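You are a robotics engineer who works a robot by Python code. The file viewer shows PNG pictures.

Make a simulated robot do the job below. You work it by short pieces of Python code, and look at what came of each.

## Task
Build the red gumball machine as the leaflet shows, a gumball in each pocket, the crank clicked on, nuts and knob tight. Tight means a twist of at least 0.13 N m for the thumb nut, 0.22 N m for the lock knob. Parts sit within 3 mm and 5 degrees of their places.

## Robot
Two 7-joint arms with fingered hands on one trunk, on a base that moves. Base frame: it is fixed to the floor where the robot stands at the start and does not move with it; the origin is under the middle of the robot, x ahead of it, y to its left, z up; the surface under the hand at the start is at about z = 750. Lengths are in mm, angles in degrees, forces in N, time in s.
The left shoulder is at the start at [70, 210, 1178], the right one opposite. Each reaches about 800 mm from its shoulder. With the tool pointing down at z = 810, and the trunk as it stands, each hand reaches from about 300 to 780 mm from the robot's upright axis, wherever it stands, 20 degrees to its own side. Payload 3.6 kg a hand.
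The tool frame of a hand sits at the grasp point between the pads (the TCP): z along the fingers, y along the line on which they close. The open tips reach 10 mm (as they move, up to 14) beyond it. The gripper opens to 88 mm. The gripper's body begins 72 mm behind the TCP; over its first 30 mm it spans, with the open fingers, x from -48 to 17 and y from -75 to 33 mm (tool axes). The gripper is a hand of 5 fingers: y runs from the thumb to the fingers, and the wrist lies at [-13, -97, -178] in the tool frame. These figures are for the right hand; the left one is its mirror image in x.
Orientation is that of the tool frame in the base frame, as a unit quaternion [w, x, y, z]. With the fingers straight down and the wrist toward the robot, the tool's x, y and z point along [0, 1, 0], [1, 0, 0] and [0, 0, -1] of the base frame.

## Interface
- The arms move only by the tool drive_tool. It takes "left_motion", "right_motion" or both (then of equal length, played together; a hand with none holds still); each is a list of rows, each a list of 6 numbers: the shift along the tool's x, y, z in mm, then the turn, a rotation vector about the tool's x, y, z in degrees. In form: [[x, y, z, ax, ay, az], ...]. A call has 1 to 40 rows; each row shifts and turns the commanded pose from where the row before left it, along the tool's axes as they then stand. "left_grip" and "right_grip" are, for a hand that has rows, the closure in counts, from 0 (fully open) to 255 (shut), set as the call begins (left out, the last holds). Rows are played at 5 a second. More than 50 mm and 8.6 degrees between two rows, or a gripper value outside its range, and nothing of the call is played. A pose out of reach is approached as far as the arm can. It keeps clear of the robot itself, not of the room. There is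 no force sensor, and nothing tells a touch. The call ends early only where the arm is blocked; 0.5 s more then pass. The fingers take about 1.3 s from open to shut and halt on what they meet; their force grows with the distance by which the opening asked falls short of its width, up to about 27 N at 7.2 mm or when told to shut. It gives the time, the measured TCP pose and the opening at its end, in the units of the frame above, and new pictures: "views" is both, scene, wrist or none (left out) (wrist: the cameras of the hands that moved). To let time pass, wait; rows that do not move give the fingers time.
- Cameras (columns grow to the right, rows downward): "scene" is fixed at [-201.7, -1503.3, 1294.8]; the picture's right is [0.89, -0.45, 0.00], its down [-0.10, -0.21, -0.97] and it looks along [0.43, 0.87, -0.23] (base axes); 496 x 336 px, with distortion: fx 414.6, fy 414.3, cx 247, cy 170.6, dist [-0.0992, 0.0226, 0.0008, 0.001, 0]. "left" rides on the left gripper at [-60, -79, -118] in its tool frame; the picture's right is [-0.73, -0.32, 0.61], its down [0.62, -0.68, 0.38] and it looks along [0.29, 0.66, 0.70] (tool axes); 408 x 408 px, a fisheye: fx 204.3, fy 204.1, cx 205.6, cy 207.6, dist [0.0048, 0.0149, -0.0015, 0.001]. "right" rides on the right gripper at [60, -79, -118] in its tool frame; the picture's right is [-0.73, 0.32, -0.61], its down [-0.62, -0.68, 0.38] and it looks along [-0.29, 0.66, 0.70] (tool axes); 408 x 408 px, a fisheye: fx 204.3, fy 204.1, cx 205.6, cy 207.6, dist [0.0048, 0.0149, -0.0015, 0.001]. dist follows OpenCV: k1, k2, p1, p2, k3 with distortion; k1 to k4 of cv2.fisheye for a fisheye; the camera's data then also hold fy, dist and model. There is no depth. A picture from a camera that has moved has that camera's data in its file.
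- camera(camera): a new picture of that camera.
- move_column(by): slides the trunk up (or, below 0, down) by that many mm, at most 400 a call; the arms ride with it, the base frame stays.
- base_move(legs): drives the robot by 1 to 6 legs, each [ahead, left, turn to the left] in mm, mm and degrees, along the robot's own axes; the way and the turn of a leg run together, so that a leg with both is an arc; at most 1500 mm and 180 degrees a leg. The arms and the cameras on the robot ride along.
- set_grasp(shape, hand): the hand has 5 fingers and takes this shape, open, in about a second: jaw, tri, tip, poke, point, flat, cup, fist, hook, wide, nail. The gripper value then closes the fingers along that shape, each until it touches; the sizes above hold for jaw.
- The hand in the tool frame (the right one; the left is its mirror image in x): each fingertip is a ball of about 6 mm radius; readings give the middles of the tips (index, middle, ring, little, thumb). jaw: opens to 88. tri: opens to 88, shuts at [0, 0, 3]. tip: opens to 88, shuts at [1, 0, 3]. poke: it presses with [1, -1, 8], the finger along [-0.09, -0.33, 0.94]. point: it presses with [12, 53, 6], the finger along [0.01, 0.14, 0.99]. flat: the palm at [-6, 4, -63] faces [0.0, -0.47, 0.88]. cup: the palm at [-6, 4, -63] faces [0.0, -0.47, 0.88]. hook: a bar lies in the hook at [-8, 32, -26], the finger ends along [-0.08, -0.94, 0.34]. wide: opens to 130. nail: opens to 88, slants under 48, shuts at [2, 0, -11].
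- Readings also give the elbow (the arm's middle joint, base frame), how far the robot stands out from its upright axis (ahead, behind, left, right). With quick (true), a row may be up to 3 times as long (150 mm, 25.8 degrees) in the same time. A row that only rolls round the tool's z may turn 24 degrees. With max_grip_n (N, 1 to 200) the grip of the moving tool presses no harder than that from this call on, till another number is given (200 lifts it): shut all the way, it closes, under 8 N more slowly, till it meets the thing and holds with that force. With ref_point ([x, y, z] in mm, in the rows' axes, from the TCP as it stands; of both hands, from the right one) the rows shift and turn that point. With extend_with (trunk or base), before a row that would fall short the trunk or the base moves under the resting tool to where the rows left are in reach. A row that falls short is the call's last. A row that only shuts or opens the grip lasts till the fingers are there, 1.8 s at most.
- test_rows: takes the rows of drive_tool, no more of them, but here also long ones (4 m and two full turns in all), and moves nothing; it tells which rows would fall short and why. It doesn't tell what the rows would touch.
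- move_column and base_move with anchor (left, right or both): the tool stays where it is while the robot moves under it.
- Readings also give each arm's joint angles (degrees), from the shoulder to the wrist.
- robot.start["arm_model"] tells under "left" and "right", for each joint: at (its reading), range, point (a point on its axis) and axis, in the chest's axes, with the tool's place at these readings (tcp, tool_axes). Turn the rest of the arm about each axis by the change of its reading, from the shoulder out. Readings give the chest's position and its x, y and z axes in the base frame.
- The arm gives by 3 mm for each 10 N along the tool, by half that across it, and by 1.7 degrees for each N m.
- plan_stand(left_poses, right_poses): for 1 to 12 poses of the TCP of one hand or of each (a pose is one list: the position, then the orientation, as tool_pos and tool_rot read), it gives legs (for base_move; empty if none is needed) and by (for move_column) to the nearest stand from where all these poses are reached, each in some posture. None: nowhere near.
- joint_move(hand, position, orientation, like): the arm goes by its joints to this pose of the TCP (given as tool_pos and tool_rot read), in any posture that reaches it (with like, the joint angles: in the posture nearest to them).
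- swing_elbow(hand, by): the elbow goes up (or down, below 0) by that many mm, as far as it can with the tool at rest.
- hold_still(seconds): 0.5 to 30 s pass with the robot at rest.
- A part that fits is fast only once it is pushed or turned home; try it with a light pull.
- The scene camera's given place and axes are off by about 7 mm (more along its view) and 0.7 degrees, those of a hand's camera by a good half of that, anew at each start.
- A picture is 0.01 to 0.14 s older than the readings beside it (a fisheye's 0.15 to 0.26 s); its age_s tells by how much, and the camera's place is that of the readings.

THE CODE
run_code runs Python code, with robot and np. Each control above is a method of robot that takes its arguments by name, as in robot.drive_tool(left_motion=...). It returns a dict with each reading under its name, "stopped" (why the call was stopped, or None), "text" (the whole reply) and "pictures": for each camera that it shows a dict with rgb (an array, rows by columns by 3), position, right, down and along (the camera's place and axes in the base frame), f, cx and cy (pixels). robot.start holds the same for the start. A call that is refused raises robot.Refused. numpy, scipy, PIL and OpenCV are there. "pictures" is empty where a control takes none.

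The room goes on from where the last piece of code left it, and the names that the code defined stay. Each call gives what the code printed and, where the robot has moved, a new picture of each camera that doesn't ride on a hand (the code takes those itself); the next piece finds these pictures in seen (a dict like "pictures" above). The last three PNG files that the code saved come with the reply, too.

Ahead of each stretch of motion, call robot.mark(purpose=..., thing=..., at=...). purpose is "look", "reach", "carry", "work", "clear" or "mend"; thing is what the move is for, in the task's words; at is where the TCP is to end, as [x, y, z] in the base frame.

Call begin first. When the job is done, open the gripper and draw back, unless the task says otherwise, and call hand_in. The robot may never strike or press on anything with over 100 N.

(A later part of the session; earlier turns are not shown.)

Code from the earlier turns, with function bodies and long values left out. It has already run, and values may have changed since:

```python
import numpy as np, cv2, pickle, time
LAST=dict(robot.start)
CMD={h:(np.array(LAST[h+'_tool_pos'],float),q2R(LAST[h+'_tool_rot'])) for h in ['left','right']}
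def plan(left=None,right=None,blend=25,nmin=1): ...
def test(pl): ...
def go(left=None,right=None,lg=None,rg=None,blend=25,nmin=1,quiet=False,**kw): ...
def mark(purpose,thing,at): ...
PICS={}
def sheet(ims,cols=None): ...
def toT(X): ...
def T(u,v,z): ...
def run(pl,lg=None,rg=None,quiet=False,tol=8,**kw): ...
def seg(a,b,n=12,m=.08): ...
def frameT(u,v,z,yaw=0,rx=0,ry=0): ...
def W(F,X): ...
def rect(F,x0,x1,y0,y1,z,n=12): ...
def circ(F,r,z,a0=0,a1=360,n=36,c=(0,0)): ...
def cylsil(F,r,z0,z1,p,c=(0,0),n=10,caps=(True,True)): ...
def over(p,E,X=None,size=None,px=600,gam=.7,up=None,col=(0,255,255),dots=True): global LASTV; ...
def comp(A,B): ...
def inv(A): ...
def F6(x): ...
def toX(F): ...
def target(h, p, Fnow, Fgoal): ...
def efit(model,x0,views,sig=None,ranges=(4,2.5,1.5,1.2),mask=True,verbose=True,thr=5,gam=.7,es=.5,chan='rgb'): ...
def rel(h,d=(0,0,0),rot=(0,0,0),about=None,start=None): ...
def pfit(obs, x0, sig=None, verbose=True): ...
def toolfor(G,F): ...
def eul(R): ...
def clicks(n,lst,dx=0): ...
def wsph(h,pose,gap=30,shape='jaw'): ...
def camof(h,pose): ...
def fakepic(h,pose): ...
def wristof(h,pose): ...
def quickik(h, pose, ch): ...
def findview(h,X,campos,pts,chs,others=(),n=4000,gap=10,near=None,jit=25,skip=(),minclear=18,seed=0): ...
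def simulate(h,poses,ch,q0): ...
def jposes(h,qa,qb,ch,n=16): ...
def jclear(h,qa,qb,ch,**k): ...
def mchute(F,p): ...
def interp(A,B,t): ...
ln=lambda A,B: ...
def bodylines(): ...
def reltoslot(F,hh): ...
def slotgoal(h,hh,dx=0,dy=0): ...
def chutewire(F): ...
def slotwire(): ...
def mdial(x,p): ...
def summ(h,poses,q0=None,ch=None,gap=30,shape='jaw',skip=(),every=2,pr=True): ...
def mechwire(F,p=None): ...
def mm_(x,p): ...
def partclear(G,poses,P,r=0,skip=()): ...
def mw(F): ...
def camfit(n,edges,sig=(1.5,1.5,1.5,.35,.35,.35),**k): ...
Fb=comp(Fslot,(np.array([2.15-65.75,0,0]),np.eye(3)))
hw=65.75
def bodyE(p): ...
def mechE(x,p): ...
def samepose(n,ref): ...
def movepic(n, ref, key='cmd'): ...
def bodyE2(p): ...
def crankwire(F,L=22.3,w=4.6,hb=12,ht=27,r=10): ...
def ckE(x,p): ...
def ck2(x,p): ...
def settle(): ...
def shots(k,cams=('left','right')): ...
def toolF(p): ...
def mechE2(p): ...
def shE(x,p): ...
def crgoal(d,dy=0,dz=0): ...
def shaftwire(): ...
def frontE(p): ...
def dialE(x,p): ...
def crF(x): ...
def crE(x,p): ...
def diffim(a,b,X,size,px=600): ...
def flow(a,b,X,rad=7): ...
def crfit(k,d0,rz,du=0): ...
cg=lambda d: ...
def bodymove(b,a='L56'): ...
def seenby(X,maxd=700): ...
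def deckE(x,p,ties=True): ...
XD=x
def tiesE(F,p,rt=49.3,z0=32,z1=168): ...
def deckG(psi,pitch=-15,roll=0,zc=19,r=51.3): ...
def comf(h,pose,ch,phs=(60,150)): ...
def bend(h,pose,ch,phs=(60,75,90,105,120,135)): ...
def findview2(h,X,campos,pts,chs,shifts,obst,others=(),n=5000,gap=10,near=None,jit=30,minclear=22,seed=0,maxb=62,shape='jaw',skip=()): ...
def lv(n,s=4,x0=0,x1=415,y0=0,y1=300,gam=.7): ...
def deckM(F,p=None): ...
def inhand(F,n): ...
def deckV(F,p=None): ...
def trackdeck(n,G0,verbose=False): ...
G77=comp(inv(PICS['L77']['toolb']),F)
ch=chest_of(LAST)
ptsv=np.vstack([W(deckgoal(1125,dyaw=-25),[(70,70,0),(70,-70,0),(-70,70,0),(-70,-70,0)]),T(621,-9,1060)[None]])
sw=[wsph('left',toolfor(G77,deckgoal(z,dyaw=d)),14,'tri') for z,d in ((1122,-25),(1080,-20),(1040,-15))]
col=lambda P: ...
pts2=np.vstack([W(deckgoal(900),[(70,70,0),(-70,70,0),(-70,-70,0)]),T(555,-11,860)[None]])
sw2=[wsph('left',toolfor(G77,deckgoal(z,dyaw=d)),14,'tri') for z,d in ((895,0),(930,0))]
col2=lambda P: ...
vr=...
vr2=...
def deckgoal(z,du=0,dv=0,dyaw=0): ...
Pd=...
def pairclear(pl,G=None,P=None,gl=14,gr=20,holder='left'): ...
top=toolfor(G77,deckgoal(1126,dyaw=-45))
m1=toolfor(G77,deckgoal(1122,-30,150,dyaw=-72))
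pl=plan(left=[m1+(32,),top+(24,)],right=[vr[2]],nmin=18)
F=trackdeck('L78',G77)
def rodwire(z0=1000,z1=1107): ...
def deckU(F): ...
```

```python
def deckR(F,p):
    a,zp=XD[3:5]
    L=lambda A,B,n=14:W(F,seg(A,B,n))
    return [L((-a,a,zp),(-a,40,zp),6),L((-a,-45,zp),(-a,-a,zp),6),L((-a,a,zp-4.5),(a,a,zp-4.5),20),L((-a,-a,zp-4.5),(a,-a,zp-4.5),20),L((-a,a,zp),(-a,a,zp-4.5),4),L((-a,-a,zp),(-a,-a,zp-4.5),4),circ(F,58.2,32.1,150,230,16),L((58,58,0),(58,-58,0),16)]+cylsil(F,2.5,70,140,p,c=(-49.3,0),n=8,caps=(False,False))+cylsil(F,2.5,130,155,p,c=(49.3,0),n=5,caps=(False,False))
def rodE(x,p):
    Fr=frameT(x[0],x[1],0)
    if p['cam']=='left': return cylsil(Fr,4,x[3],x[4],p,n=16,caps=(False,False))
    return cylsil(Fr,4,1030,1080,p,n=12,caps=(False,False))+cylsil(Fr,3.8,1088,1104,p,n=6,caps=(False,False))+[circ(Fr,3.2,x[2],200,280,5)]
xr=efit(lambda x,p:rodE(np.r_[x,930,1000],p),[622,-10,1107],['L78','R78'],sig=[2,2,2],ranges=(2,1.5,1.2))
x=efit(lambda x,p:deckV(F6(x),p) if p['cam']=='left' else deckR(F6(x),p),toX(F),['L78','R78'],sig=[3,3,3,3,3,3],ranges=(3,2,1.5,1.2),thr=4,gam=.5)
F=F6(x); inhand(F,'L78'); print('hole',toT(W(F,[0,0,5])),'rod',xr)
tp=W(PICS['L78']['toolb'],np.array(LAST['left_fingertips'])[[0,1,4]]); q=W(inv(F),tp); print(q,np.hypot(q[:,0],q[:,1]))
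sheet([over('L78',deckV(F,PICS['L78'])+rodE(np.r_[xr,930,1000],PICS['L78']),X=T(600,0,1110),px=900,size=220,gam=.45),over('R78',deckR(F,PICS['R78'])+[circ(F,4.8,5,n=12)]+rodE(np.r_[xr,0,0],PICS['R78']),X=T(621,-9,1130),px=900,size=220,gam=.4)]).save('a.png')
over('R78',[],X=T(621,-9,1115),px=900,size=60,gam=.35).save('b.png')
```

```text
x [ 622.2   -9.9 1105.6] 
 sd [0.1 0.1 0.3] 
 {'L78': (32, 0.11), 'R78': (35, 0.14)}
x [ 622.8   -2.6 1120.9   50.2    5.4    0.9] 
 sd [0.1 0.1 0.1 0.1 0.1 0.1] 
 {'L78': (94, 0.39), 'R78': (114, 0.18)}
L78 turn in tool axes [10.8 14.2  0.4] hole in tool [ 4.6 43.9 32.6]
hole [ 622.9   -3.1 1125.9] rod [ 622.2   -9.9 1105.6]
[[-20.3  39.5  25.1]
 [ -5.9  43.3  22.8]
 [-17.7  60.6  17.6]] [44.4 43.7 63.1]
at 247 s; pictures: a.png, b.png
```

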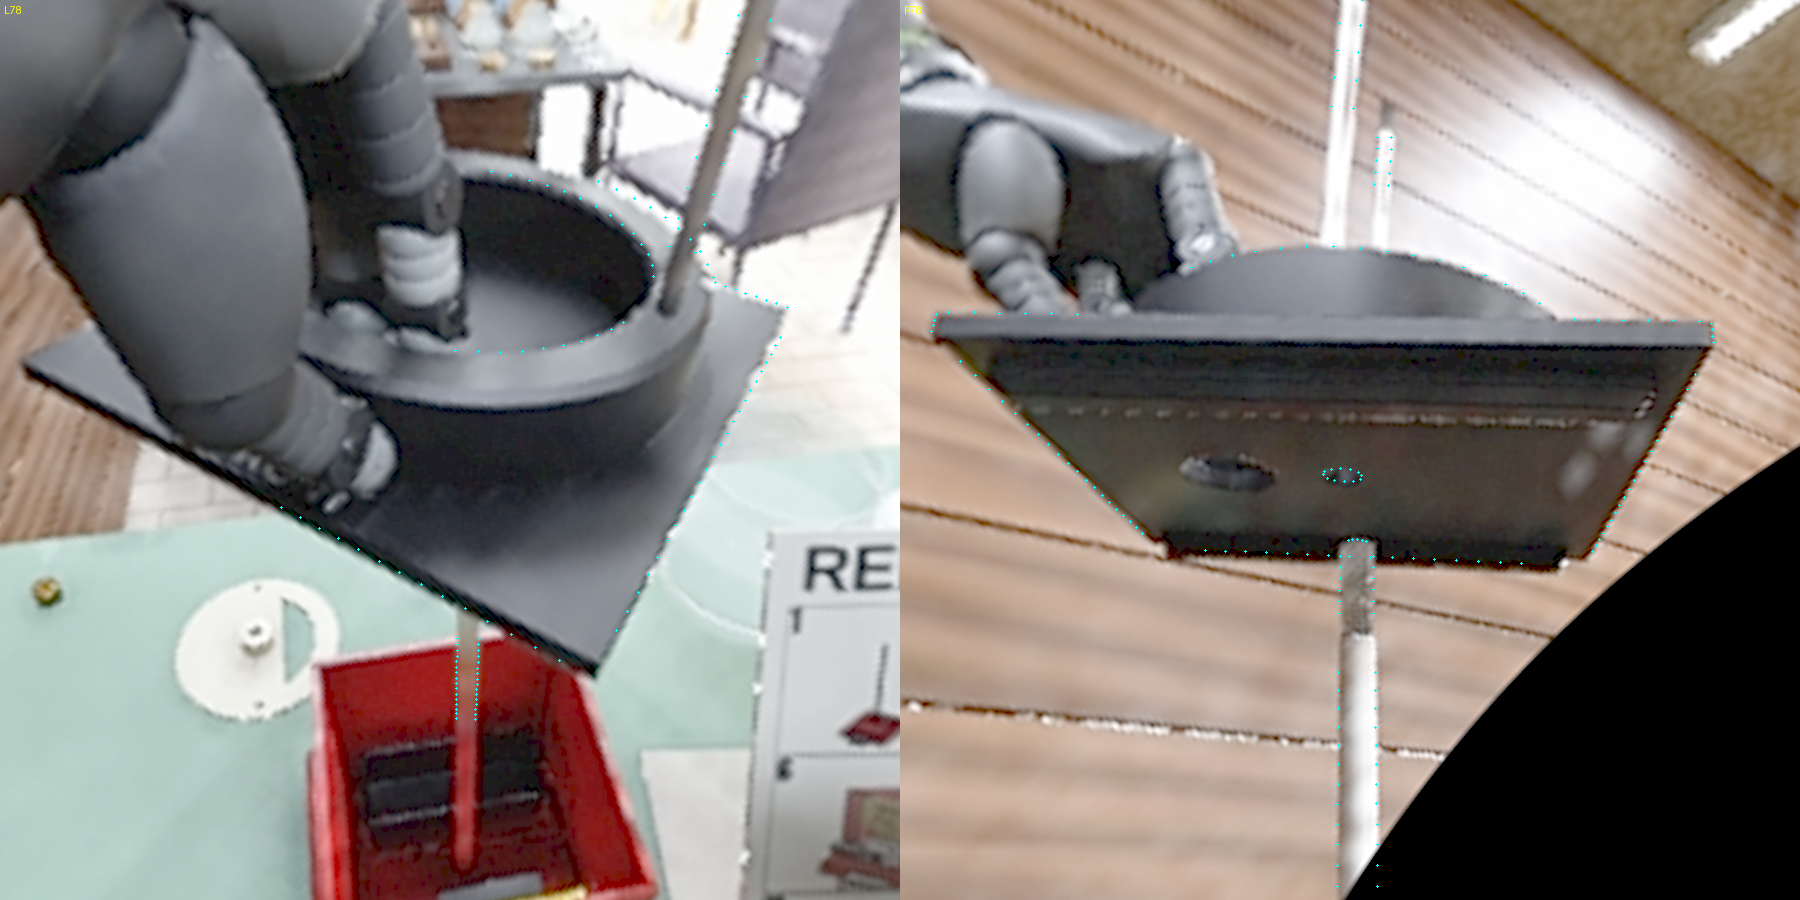

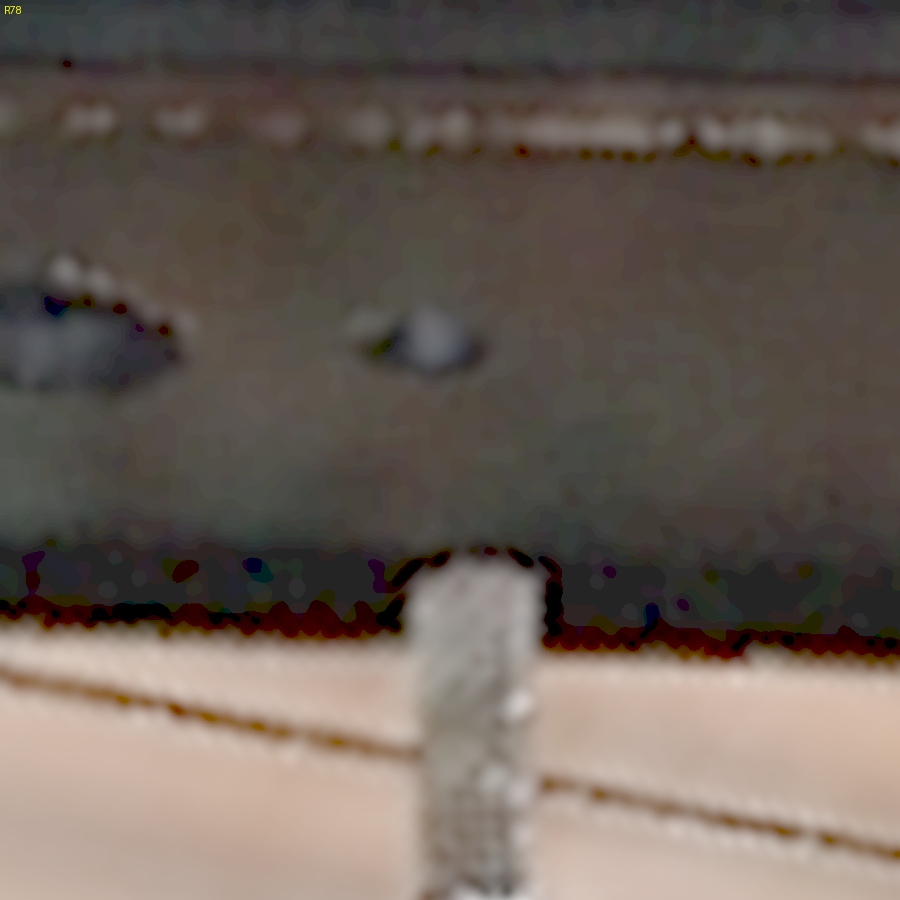

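```python
RD_=xr.copy()
def dgoal(h,yaw): return frameT(RD_[0],RD_[1],RD_[2]+h-5,yaw)
t=target('left',PICS['L78'],F,dgoal(4.5,50))
mark('carry','deck',t[0])
go(left=[t+(5,)])
G78=comp(inv(PICS['L78']['toolb']),F)
def deckfit(k,G,rod=True):
    l,r='L%d'%k,'R%d'%k
    F=trackdeck(l,G)
    xr=efit(lambda x,p:rodE(np.r_[x,900,970],p),RD_,[l,r],sig=[2,2,.3],ranges=(2,1.5,1.2),verbose=False)
    x=efit(lambda x,p:deckV(F6(x),p) if p['cam']=='left' else deckR(F6(x),p),toX(F),[l,r],sig=[3,3,3,3,3,3],ranges=(3,2,1.5,1.2),thr=4,gam=.5)
    F=F6(x); inhand(F,l); print('hole - rod',toT(W(F,[0,0,5]))-xr,'rod',xr)
    tp=W(PICS[l]['toolb'],np.array(LAST['left_fingertips'])[[0,1,4]]); print('tips z',W(inv(F),tp)[:,2])
    sheet([over(l,deckV(F,PICS[l])+rodE(np.r_[xr,900,970],PICS[l]),X=T(600,0,x[2]-10),px=600,size=220,gam=.45),over(r,deckR(F,PICS[r])+[circ(F,4.8,5,n=12)]+rodE(np.r_[xr,0,0],PICS[r]),X=T(621,-9,x[2]+10),px=600,size=220,gam=.4),over(r,[circ(F,4.8,5,n=12)],X=W(F,[0,0,3]),px=600,size=50,gam=.35)],3).save('a.png')
    return F,xr
shots(79); F,xr=deckfit(79,G78)
```

```text
left T [ 577.1   11.5 1128.5] errT [ 1.8  1.  -1.6] rerr [ 0.2 -0.3 -0.1] gap 5.2 
   q [62.0, 59.1, -84.6, 122.8, 22.2, -36.7, 71.7] elbowT [ 306.1  362.2 1309.8]
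t 248.4 chestT [  78.8  -93.9 1392.4] stopped None
L79 turn in tool axes [10.  14.7  1. ] hole in tool [ 2.8 43.4 31.3]
x [ 621.7  -11.2 1106.8   49.5    0.1   -1.2] 
 sd [0.1 0.1 0.1 0.1 0.1 0.1] 
 {'L79': (95, 0.42), 'R79': (106, 0.21)}
L79 turn in tool axes [ 9.9 14.4  1.1] hole in tool [ 2.3 43.2 30.7]
hole - rod [-0.6 -1.2  6.2] rod [ 622.2  -10.  1105.6]
tips z [24.2 21.4 16.4]
at 249 s; pictures: scene, a.png
```

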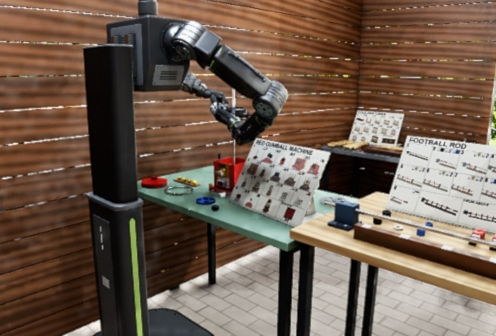

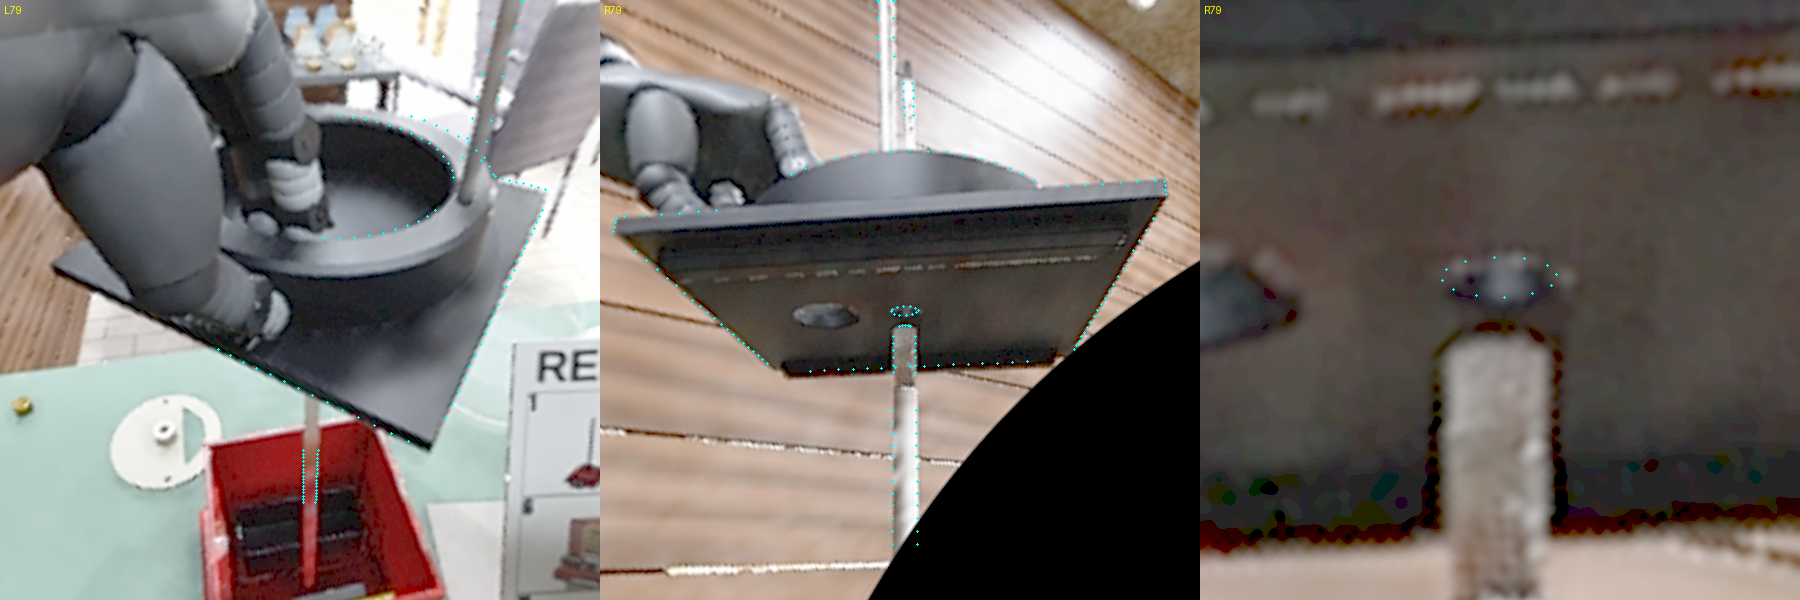

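```python
t1=rel('left',(0.3,1.1,-3)); t2=rel('left',(0.3,1.1,-17))
mark('carry','deck',t2[0])
go(left=[t1+(3,),t2+(4,)],blend=0)
G79=comp(inv(PICS['L79']['toolb']),F)
shots(80); F,xr=deckfit(80,G79)
```

```text
left T [ 575.6   13.2 1112.1] errT [ 0.1  1.5 -1. ] rerr [ 0.1 -0.2 -0.1] gap 6.0 
   q [59.1, 58.5, -84.3, 121.2, 19.0, -35.4, 72.7] elbowT [ 303.7  362.7 1299. ]
t 250.9 chestT [  78.9  -93.9 1392.4] stopped None
L80 turn in tool axes [ 8.8 15.7 -0.5] hole in tool [ 4.3 43.6 30. ]
x [ 622.8   -8.7 1090.8   51.5    0.2   -2.5] 
 sd [0.1 0.1 0.1 0.1 0.1 0.1] 
 {'L80': (94, 0.4), 'R80': (95, 0.34)}
L80 turn in tool axes [ 8.6 15.4 -0.6] hole in tool [ 4.  44.3 31. ]
hole - rod [ -0.2   0.5 -10. ] rod [ 622.7   -9.3 1105.7]
tips z [25.4 22.5 18.4]
at 251 s; pictures: scene, a.png
```

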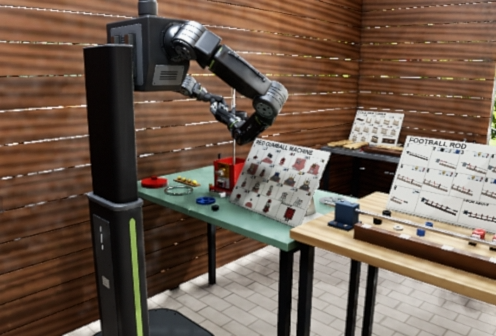

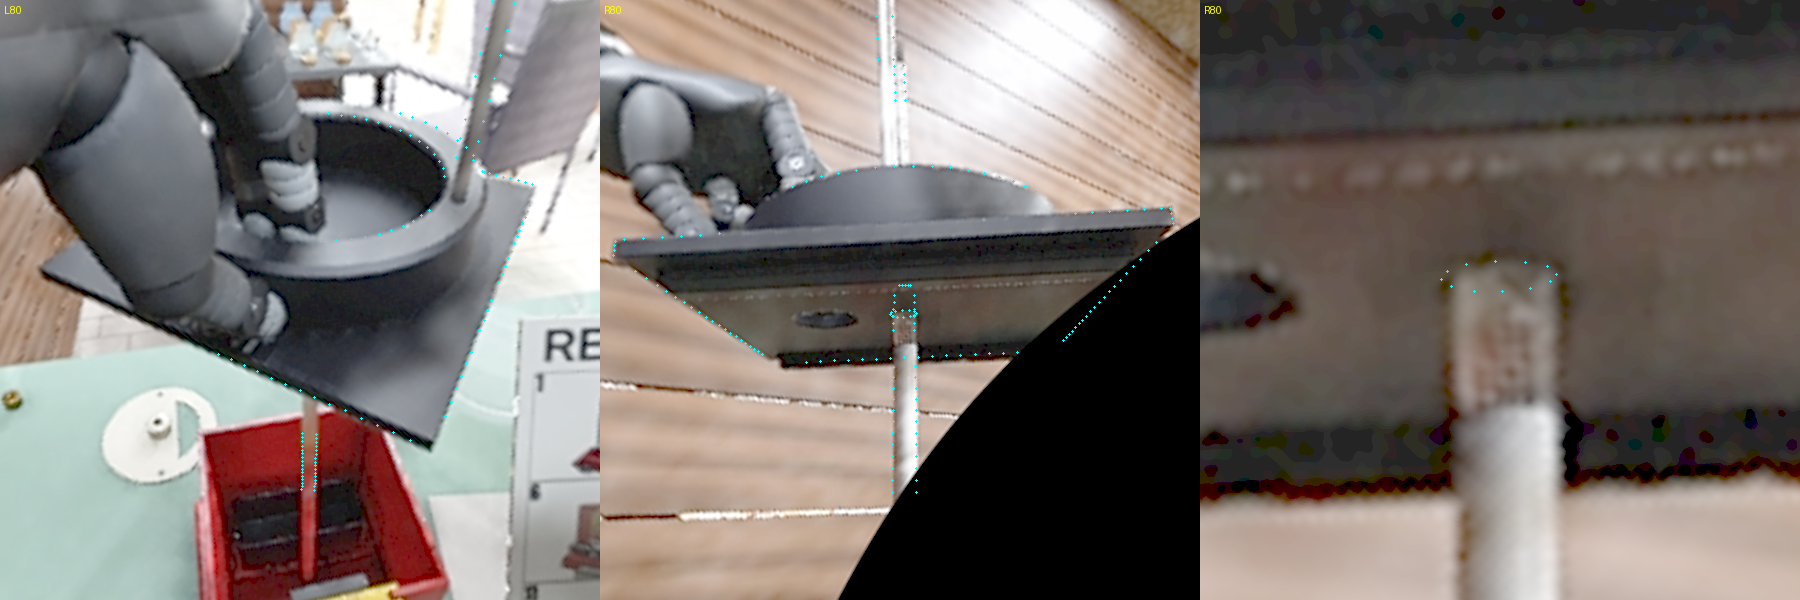

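```python
G80=comp(inv(PICS['L80']['toolb']),F); F80=F
def dpose(z,yaw,rx=0,ry=0):
    f=(1106-z)/210; return target('left',PICS['L80'],F80,frameT(622.7-1.0*f,-8.9+.2*f,z,yaw,rx,ry))
zs=[(1070,51.5,9),(1040,56,25),(1010,65,25),(980,75,25),(950,85,25),(925,91,20),(909,92.2,10)]
Lw=[dpose(z,y,0,-1.5)+(s,) for z,y,s in zs]
v2=vr2[0]; v2=(v2[0]+T(-10,-15,-8),v2[1])
Rw=[(T(470,-60,1040),interp(CMD['right'],v2,.5)[1]),v2]
pl=plan(left=Lw,right=Rw); test(pl)
summ('left',pl['left'],gap=14,shape='tri'); summ('right',pl['right'],gap=63,shape='tri'); print(partclear(G80,pl['left'],Pd,skip=('rod',)))
print(pairclear(pl,G80,Pd,gr=63)); print(np.round([np.r_[toT(comp(q,G80)[0])] for q in pl['left']],1).T)
```

```text
12 rows: every row is in reach
left fingertips at the last pose, as now bent (base frame): [[559.0, 169.0, 933.0], [552.0, 180.0, 931.0], [510.0, 185.0, 975.0], [503.0, 193.0, 976.0], [540.0, 163.0, 927.0]]
right fingertips at the last pose, as now bent (base frame): [[438.0, 178.0, 902.0], [432.0, 179.0, 915.0], [418.0, 115.0, 929.0], [410.0, 111.0, 937.0], [479.0, 121.0, 935.0]]
left
[[  58.7   58.   -84.5  120.1   19.   -34.6   72.8    0.1  307.   360.  1297.7]
 [  55.    56.4  -83.9  117.8   14.9  -34.2   75.2    0.   306.2  354.8 1284.2]
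 [  43.3   50.1  -78.9  115.3   -1.1  -44.4   86.8    0.   299.7  332.4 1237.5]
 [  35.4   41.8  -76.4  110.9  -12.6  -56.6   95.9    0.   294.6  298.8 1194.9]
 [  29.9   32.8  -74.8  102.9  -20.8  -66.   103.     0.   288.7  257.6 1159.7]
 [  27.5   28.   -74.2   96.   -24.9  -67.5  107.2    0.2  283.7  234.5 1144.2]
 [  27.2   27.4  -74.3   94.9  -25.5  -67.3  107.8    0.1  283.2  231.7 1142.6]]
[((14, 3), 'rod'), ((18, 11), 'body'), ((19, 11), 'mech'), ((54, 11), 'crank'), ((83, 11), 'chute')]
right
[[  45.9   36.6  -96.8   92.  -145.1  -58.4   82.6    0.   333.9 -465.  1206.2]
 [  40.9   36.   -96.6   91.2 -143.6  -53.4   75.6    0.   318.2 -462.2 1189.6]
 [  35.5   34.7  -95.5   89.4 -141.5  -48.8   68.2    0.   300.7 -455.8 1171.5]
 [  30.4   31.   -93.4   84.8 -138.8  -44.5   61.5    0.   286.2 -438.4 1151.6]
 [  26.2   25.5  -90.7   77.8 -136.1  -40.9   55.6    0.   274.2 -411.1 1132.3]
 [  22.3   19.   -87.8   68.9 -133.8  -38.2   50.     0.   261.4 -377.4 1115.4]
 [  21.4   17.1  -87.1   66.3 -133.3  -37.8   48.7    0.   258.3 -367.7 1111.8]]
[((49, 11), 'crank'), ((58, 11), 'mech'), ((65, 11), 'body'), ((70, 11), 'knob'), ((82, 11), 'chute')]
[((6, 11), 'body'), ((7, 11), 'mech'), ((26, 4), 'leaf'), ((40, 11), 'crank')]
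[(70, 65), (74, 58), (75, 56), (65, 61), (56, 66), (55, 61), (46, 57), (37, 57), (34, 61), (28, 63), (32, 59), (33, 57)]
[[ 623.1  623.   622.9  623.   623.1  623.3  623.3  623.4  623.3  623.3  623.2  623.2]
 [ -10.5  -10.6  -10.6  -10.6  -10.5  -10.4  -10.3  -10.1  -10.    -9.9   -9.8   -9.8]
 [1085.2 1076.  1061.9 1038.7 1017.   997.8  979.4  961.   941.9  923.6  913.8  908.9]]
at 251 s; pictures: scene
```

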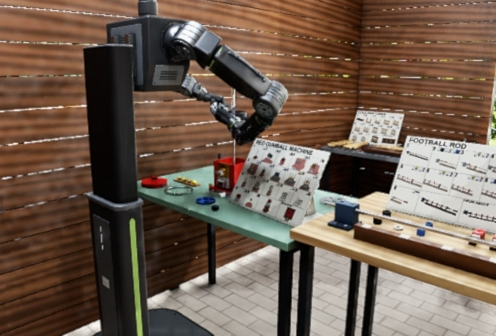

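```python
pl=plan(left=Lw,right=Rw,nmin=19)
mark('carry','deck',Lw[-1][0])
run(pl); shots(81); print(LAST['left_fingertips'])
F=trackdeck('L81',G80); print(toX(F))
def bodyW(): return rect(Fb,-hw,hw,-hw,hw,0)+[W(Fb,seg((hw,s*hw,0),(hw,s*hw,-120))) for s in (1,-1)]+[W(Fb,seg((-hw,hw,0),(-hw,hw,-120)))]
sheet([over('L81',deckV(F,PICS['L81'])+bodyW(),X=T(600,0,900),px=900,size=240,gam=.45),over('R81',deckU(F)+bodyW(),X=T(600,-20,895),px=900,size=240,gam=.45)]).save('a.png')
```

```text
left T [571.7 -21.8 932.2] errT [-1.   1.5  0.2] rerr [ 0.  -0.  -0.2] gap 6.0 
   q [27.8, 27.6, -75.2, 94.9, -25.4, -67.4, 108.4] elbowT [ 286.8  234.6 1145.5]
right T [478.7 -13.1 921.2] errT [-1.5 -0.2  0. ] rerr [ 0.  -0.1  0.2] gap 63.3 
   q [22.0, 17.2, -88.4, 66.4, -131.9, -38.6, 47.9] elbowT [ 257.9 -368.4 1115.3]
t 255.7 chestT [  78.4  -94.5 1393.1] stopped None
[[-8.2, 7.6, 3.5], [5.8, 8.5, 3.1], [21.2, -4.6, -54.7], [30.5, -4.7, -59.4], [0.0, -12.8, 2.2]]
L81 turn in tool axes [ 9.1 16.9 -1.2] hole in tool [ 5.1 42.3 29.1]
[619.9  -7.8 910.1  92.9   0.9  -0.3]
at 256 s; pictures: scene, a.png
```

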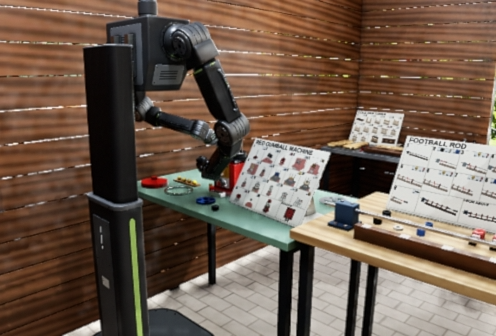

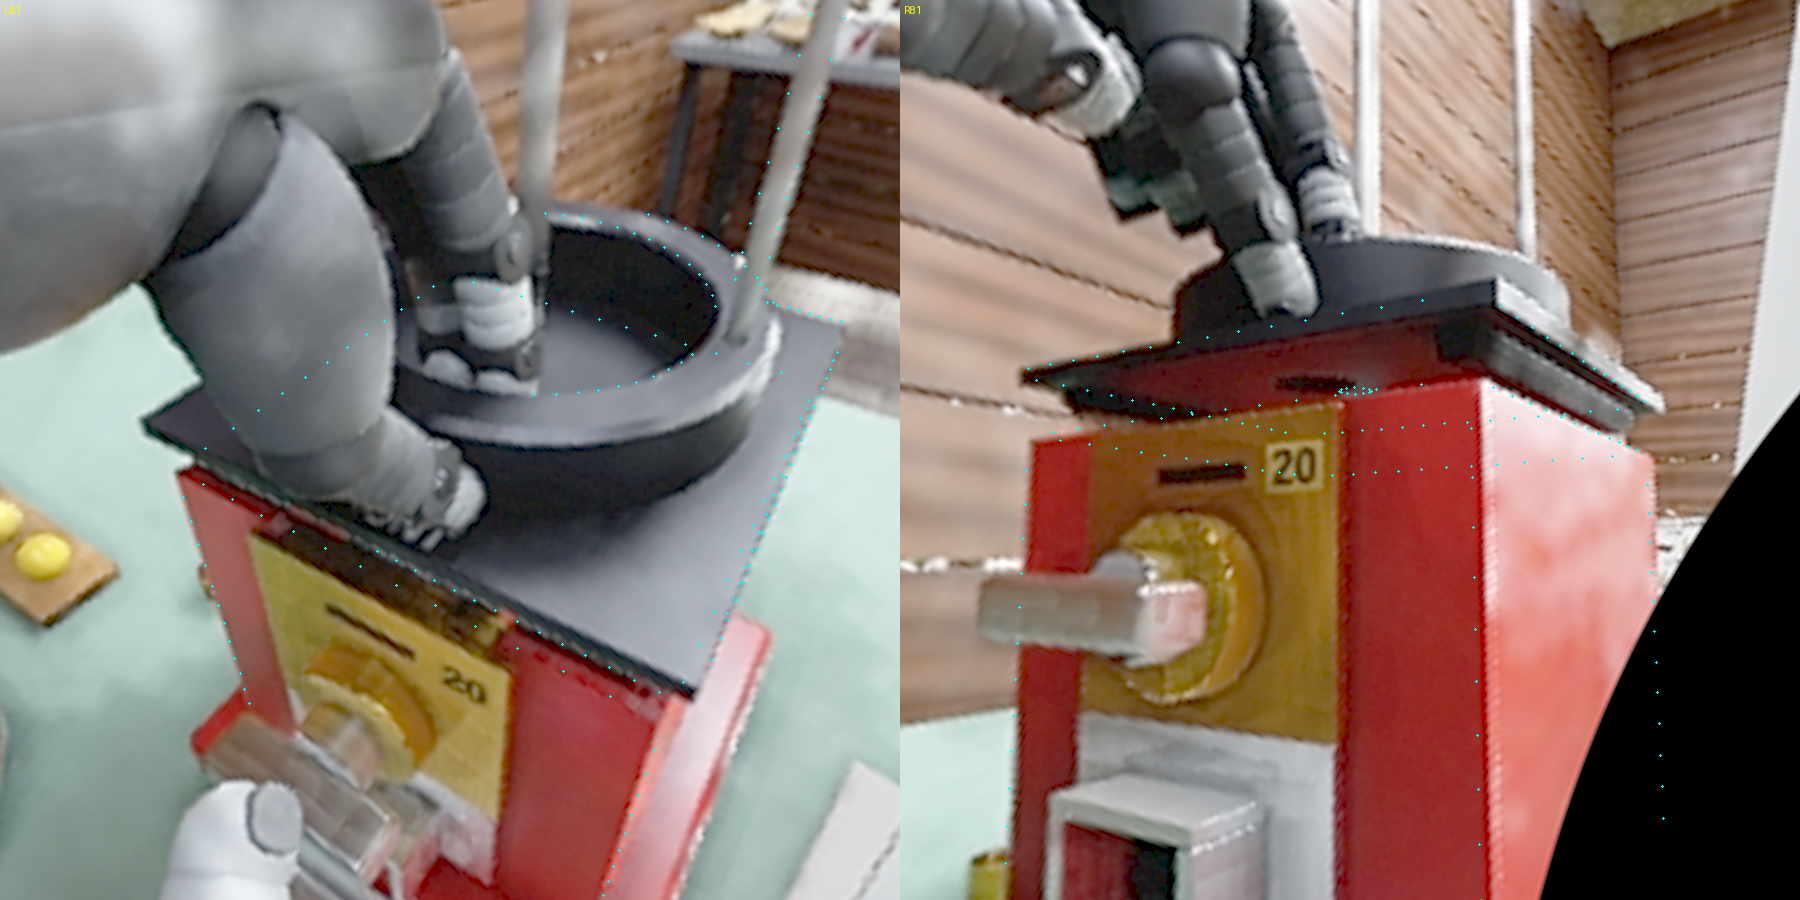

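```python
def deckR2(F,p):
    a,zp=XD[3:5]; L=lambda A,B,n=14:W(F,seg(A,B,n))
    return [L((-a,a,zp),(-a,-a,zp),20),L((-a,a,zp),(-a,a,zp-4.5),4),L((a,a,zp),(a,a,zp-4.5),4),L((a,a,zp),(45,a,zp),6),L((-a,-a,zp),(-a,-a,zp-4.5),4),L((-a,a,zp-4.5),(-a,-a,zp-4.5),20)]+cylsil(F,2.5,50,120,p,c=(-49.3,0),n=8,caps=(False,False))
def bodyE3(x,p):
    F=frameT(x[0],x[1],x[2],x[3]); L=lambda a,b,n=12:W(F,seg(a,b,n))
    if p['cam']=='left': return [L((hw,-hw,-3),(hw,-hw,-100)),L((hw,hw,-3),(hw,hw,-100)),L((hw,-hw,0),(hw,-38,0)),L((hw,38,0),(hw,hw,0))]
    return [L((hw,-hw,-3),(hw,-hw,-100)),L((hw,hw,-3),(hw,hw,-100)),L((hw,-hw,0),(hw,-50,0),5),L((hw,38,0),(hw,hw,0)),L((hw,hw,0),(-hw,hw,0),16),L((-hw,hw,0),(-hw,hw,-40),8)]
xb=efit(bodyE3,toX(Fb)[:4],['L81','R81'],sig=[2,2,2,2],ranges=(2.5,1.5,1.2))
x=efit(lambda x,p:deckV(F6(x),p) if p['cam']=='left' else deckR2(F6(x),p),toX(F),['L81','R81'],sig=[3,3,3,3,3,3],ranges=(3,2,1.5,1.2),thr=4,gam=.5)
F=F6(x); print('deck - body',x[:3]-xb[:3],x[3]+90-xb[3]%360)
sheet([over('L81',deckV(F,PICS['L81'])+bodyE3(xb,PICS['L81']),X=T(600,0,900),px=900,size=240,gam=.45),over('R81',deckR2(F,PICS['R81'])+bodyE3(xb,PICS['R81']),X=T(600,-20,895),px=900,size=200,gam=.45)]).save('a.png')
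```

```text
x [ 620.9  -10.8  899.1 -177.5] 
 sd [0.1 0.1 0.1 0.1] 
 {'L81': (42, 0.24), 'R81': (62, 0.11)}
x [619.   -8.2 910.8  92.7   0.7  -0.1] 
 sd [0.2 0.1 0.2 0.2 0.1 0.1] 
 {'L81': (92, 0.29), 'R81': (64, 0.18)}
deck - body [-1.8  2.6 11.7] 0.18215853571618368
at 256 s; pictures: a.png
```

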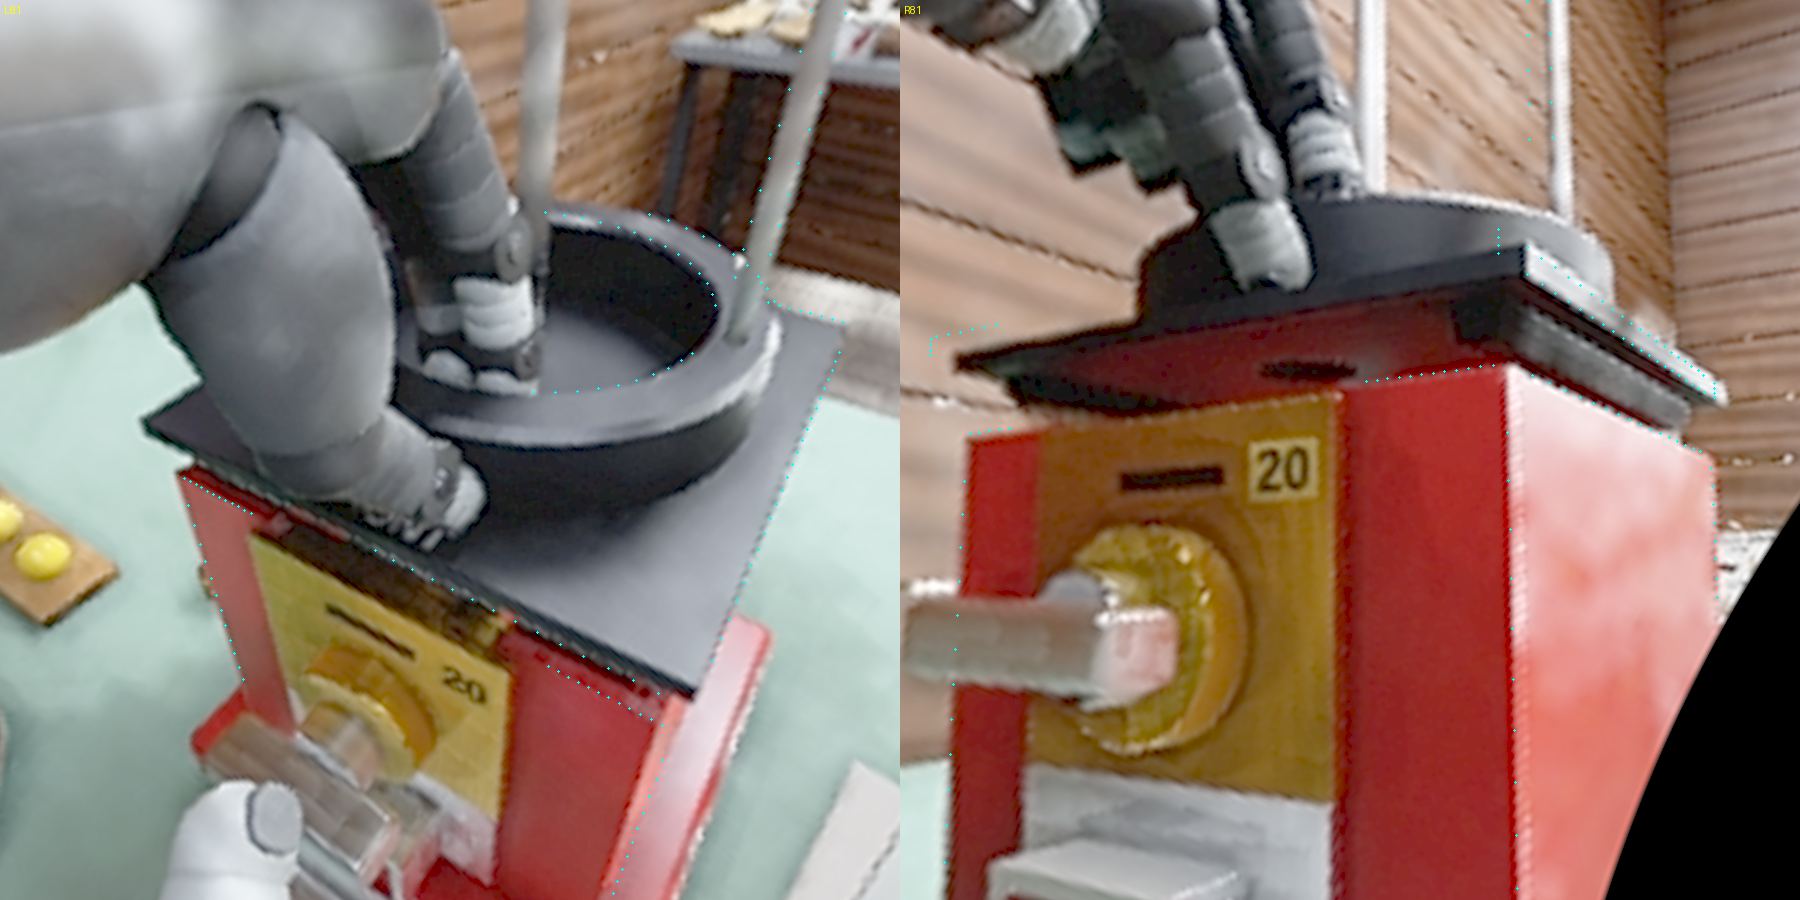

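```python
a,zp=XD[3:5]
obs=clicks('R81',[((957,356),(a,a,zp)),((957,371),(a,a,zp-4)),((1523,244),(-a,a,zp)),((1523,274),(-a,a,zp-4)),((1727,392),(-a,-a,zp)),((1727,405),(-a,-a,zp-4))],dx=900)+clicks('L81',[((695,686),(-a,a,zp)),((843,327),(-a,-a,zp)),((143,420),(a,a,zp))])
x=pfit(obs,x,sig=[10]*6); print('deck - body',x[:3]-xb[:3],x[3]+90-xb[3]%360)
x2=pfit(obs[:6],np.r_[xb[:2],x[2:]],sig=[1,1,10,10,3,3]); print('right only',x2[:3]-xb[:3],x2[3]+90-xb[3]%360)
x3=efit(lambda x,p:deckR2(F6(x),p),x,['R81'],sig=[1,1,2,2,2,2],ranges=(2,1.5,1.2),thr=4,gam=.5)
xb3=efit(bodyE3,xb,['R81'],sig=[1,1,2,2],ranges=(2,1.5,1.2)); print('right edges',x3[:3]-xb3[:3],x3[3]+90-xb3[3]%360)
F=F6(x)
sheet([over('L81',deckV(F,PICS['L81'])+bodyE3(xb,PICS['L81']),X=T(600,0,900),px=900,size=240,gam=.45),over('R81',deckR2(F6(x3),PICS['R81'])+bodyE3(xb3,PICS['R81']),X=T(600,-20,895),px=900,size=200,gam=.45)]).save('a.png')
```

```text
x [623.6  -9.7 907.7  92.6   0.1  -0.2] sd [0.5 0.4 0.3 0.2 0.2 0.2] 
 res [ 0.5 -0.7  0.5 -1.2  0.1 -1.1  0.6 -0.2  0.3 -0.3 -0.  -0.5  3.5 -1.7  2.3 -2.  -0.5 -0.6]
deck - body [2.8 1.1 8.7] 0.06305382748632837
x [623.8 -10.3 908.2  92.5   0.3  -0.2] sd [0.7 0.4 0.3 0.2 0.2 0.2] 
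 res [ 0.4  0.   0.4 -0.4 -0.3 -0.4  0.2  0.5 -0.1  0.3 -0.4  0. ]
right only [2.9 0.5 9.1] -0.033782044492397745
x [623.5 -10.8 908.3  92.6   0.5  -0.2] 
 sd [0.5 0.3 0.3 0.2 0.1 0.2] 
 {'R81': (74, 0.2)}
x [ 620.5  -11.2  898.9 -177.6] 
 sd [0.3 0.2 0.1 0.1] 
 {'R81': (62, 0.09)}
right edges [3.  0.4 9.4] 0.2110406658924262
at 256 s; pictures: a.png
```

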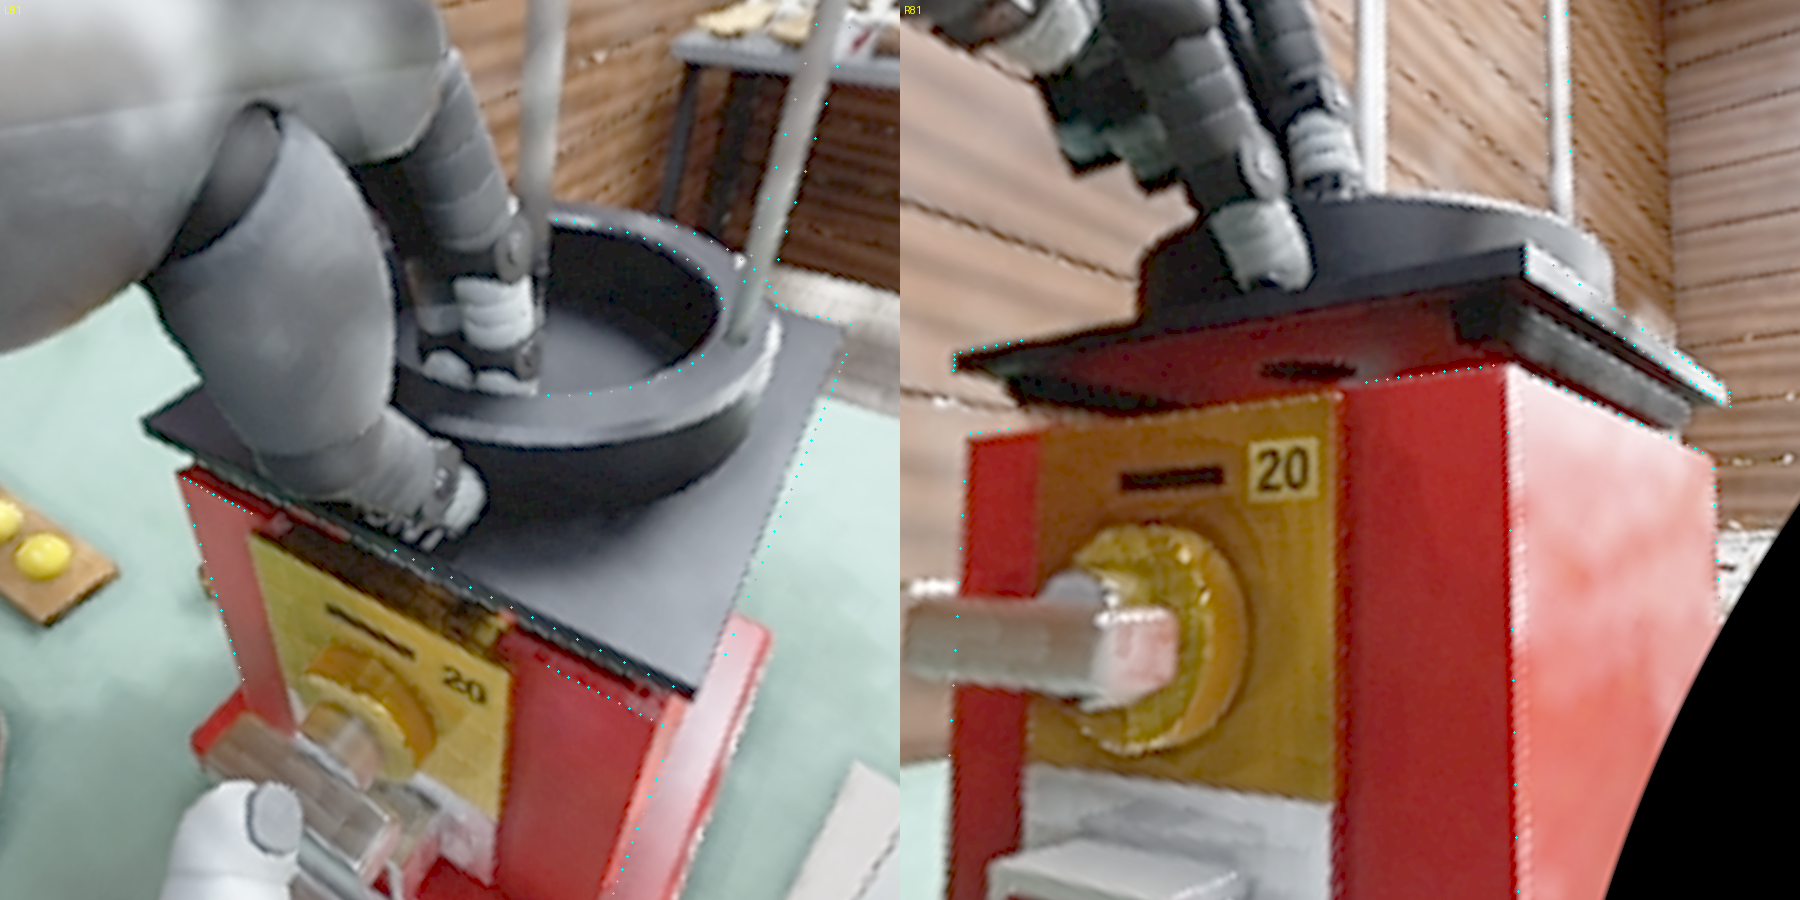

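```python
t=rel('left',(-0.8,-0.3,-15))
mark('carry','deck',t[0])
go(left=[t+(4,)])
shots(82); print(LAST['left_fingertips'])
Fg=(F6(x3)[0]+[0,0,-14.7],F6(x3)[1])
sheet([over('L82',[],X=T(600,0,890),px=900,size=240,gam=.45),over('R82',deckR2(Fg,PICS['R82'])+bodyE3(xb3,PICS['R82']),X=T(600,-20,895),px=900,size=200,gam=.45)]).save('a.png')
```

```text
left T [571.4 -23.3 917.6] errT [-0.5  0.3  0.6] rerr [ 0.  -0.2 -0.2] gap 6.4 
   q [26.9, 26.6, -75.4, 91.9, -27.2, -65.6, 110.1] elbowT [ 280.3  231.  1141.2]
t 257.7 chestT [  77.9  -94.2 1393.2] stopped None
[[-7.4, 8.9, 3.4], [7.3, 9.7, 2.1], [21.2, -4.6, -54.7], [30.5, -4.7, -59.4], [1.3, -10.7, 1.6]]
at 258 s; pictures: scene, a.png
```

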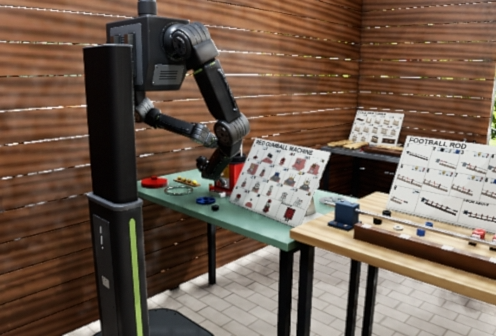

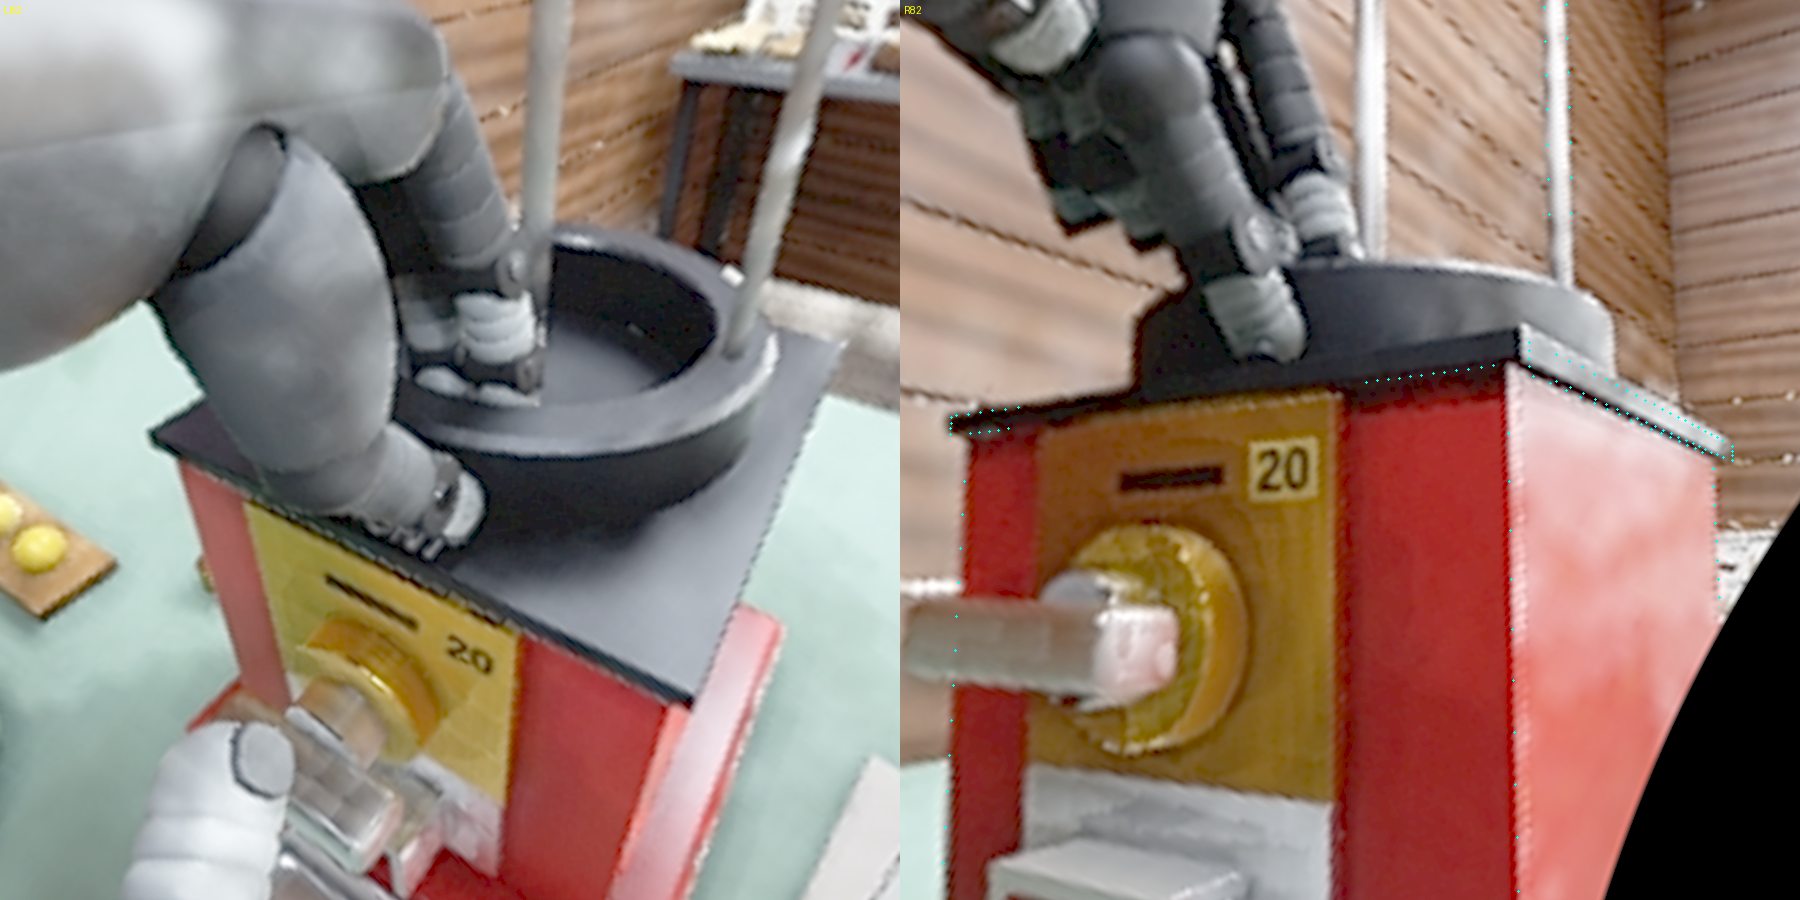

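```python
mark('clear','deck',CMD['left'][0])
go(left=[rel('left',(0,0,-0.7))+(2,)],lg=185,max_grip_n=20,nmin=3,quiet=True)
shots(83); print(LAST['left_fingertips'])
x3=efit(lambda x,p:deckR2(F6(x),p)[:5],toX(Fg),['R83'],sig=[1,1,2,2,2,2],ranges=(2,1.5,1.2),thr=4,gam=.5)
sheet([over('L83',[],X=T(600,0,890),px=900,size=240,gam=.45),over('R83',[],X=T(600,-20,895),px=900,size=200,gam=.45)]).save('a.png')
```

```text
[[-7.6, 17.8, 2.6], [6.6, 18.3, 3.8], [20.7, -5.8, -45.8], [30.5, -5.7, -52.4], [-1.6, -17.9, 2.5]]
x [623.2 -10.  894.5  92.4  -0.7   0.3] 
 sd [0.5 0.3 0.3 0.2 0.2 0.2] 
 {'R83': (38, 0.11)}
at 261 s; pictures: scene, a.png
```

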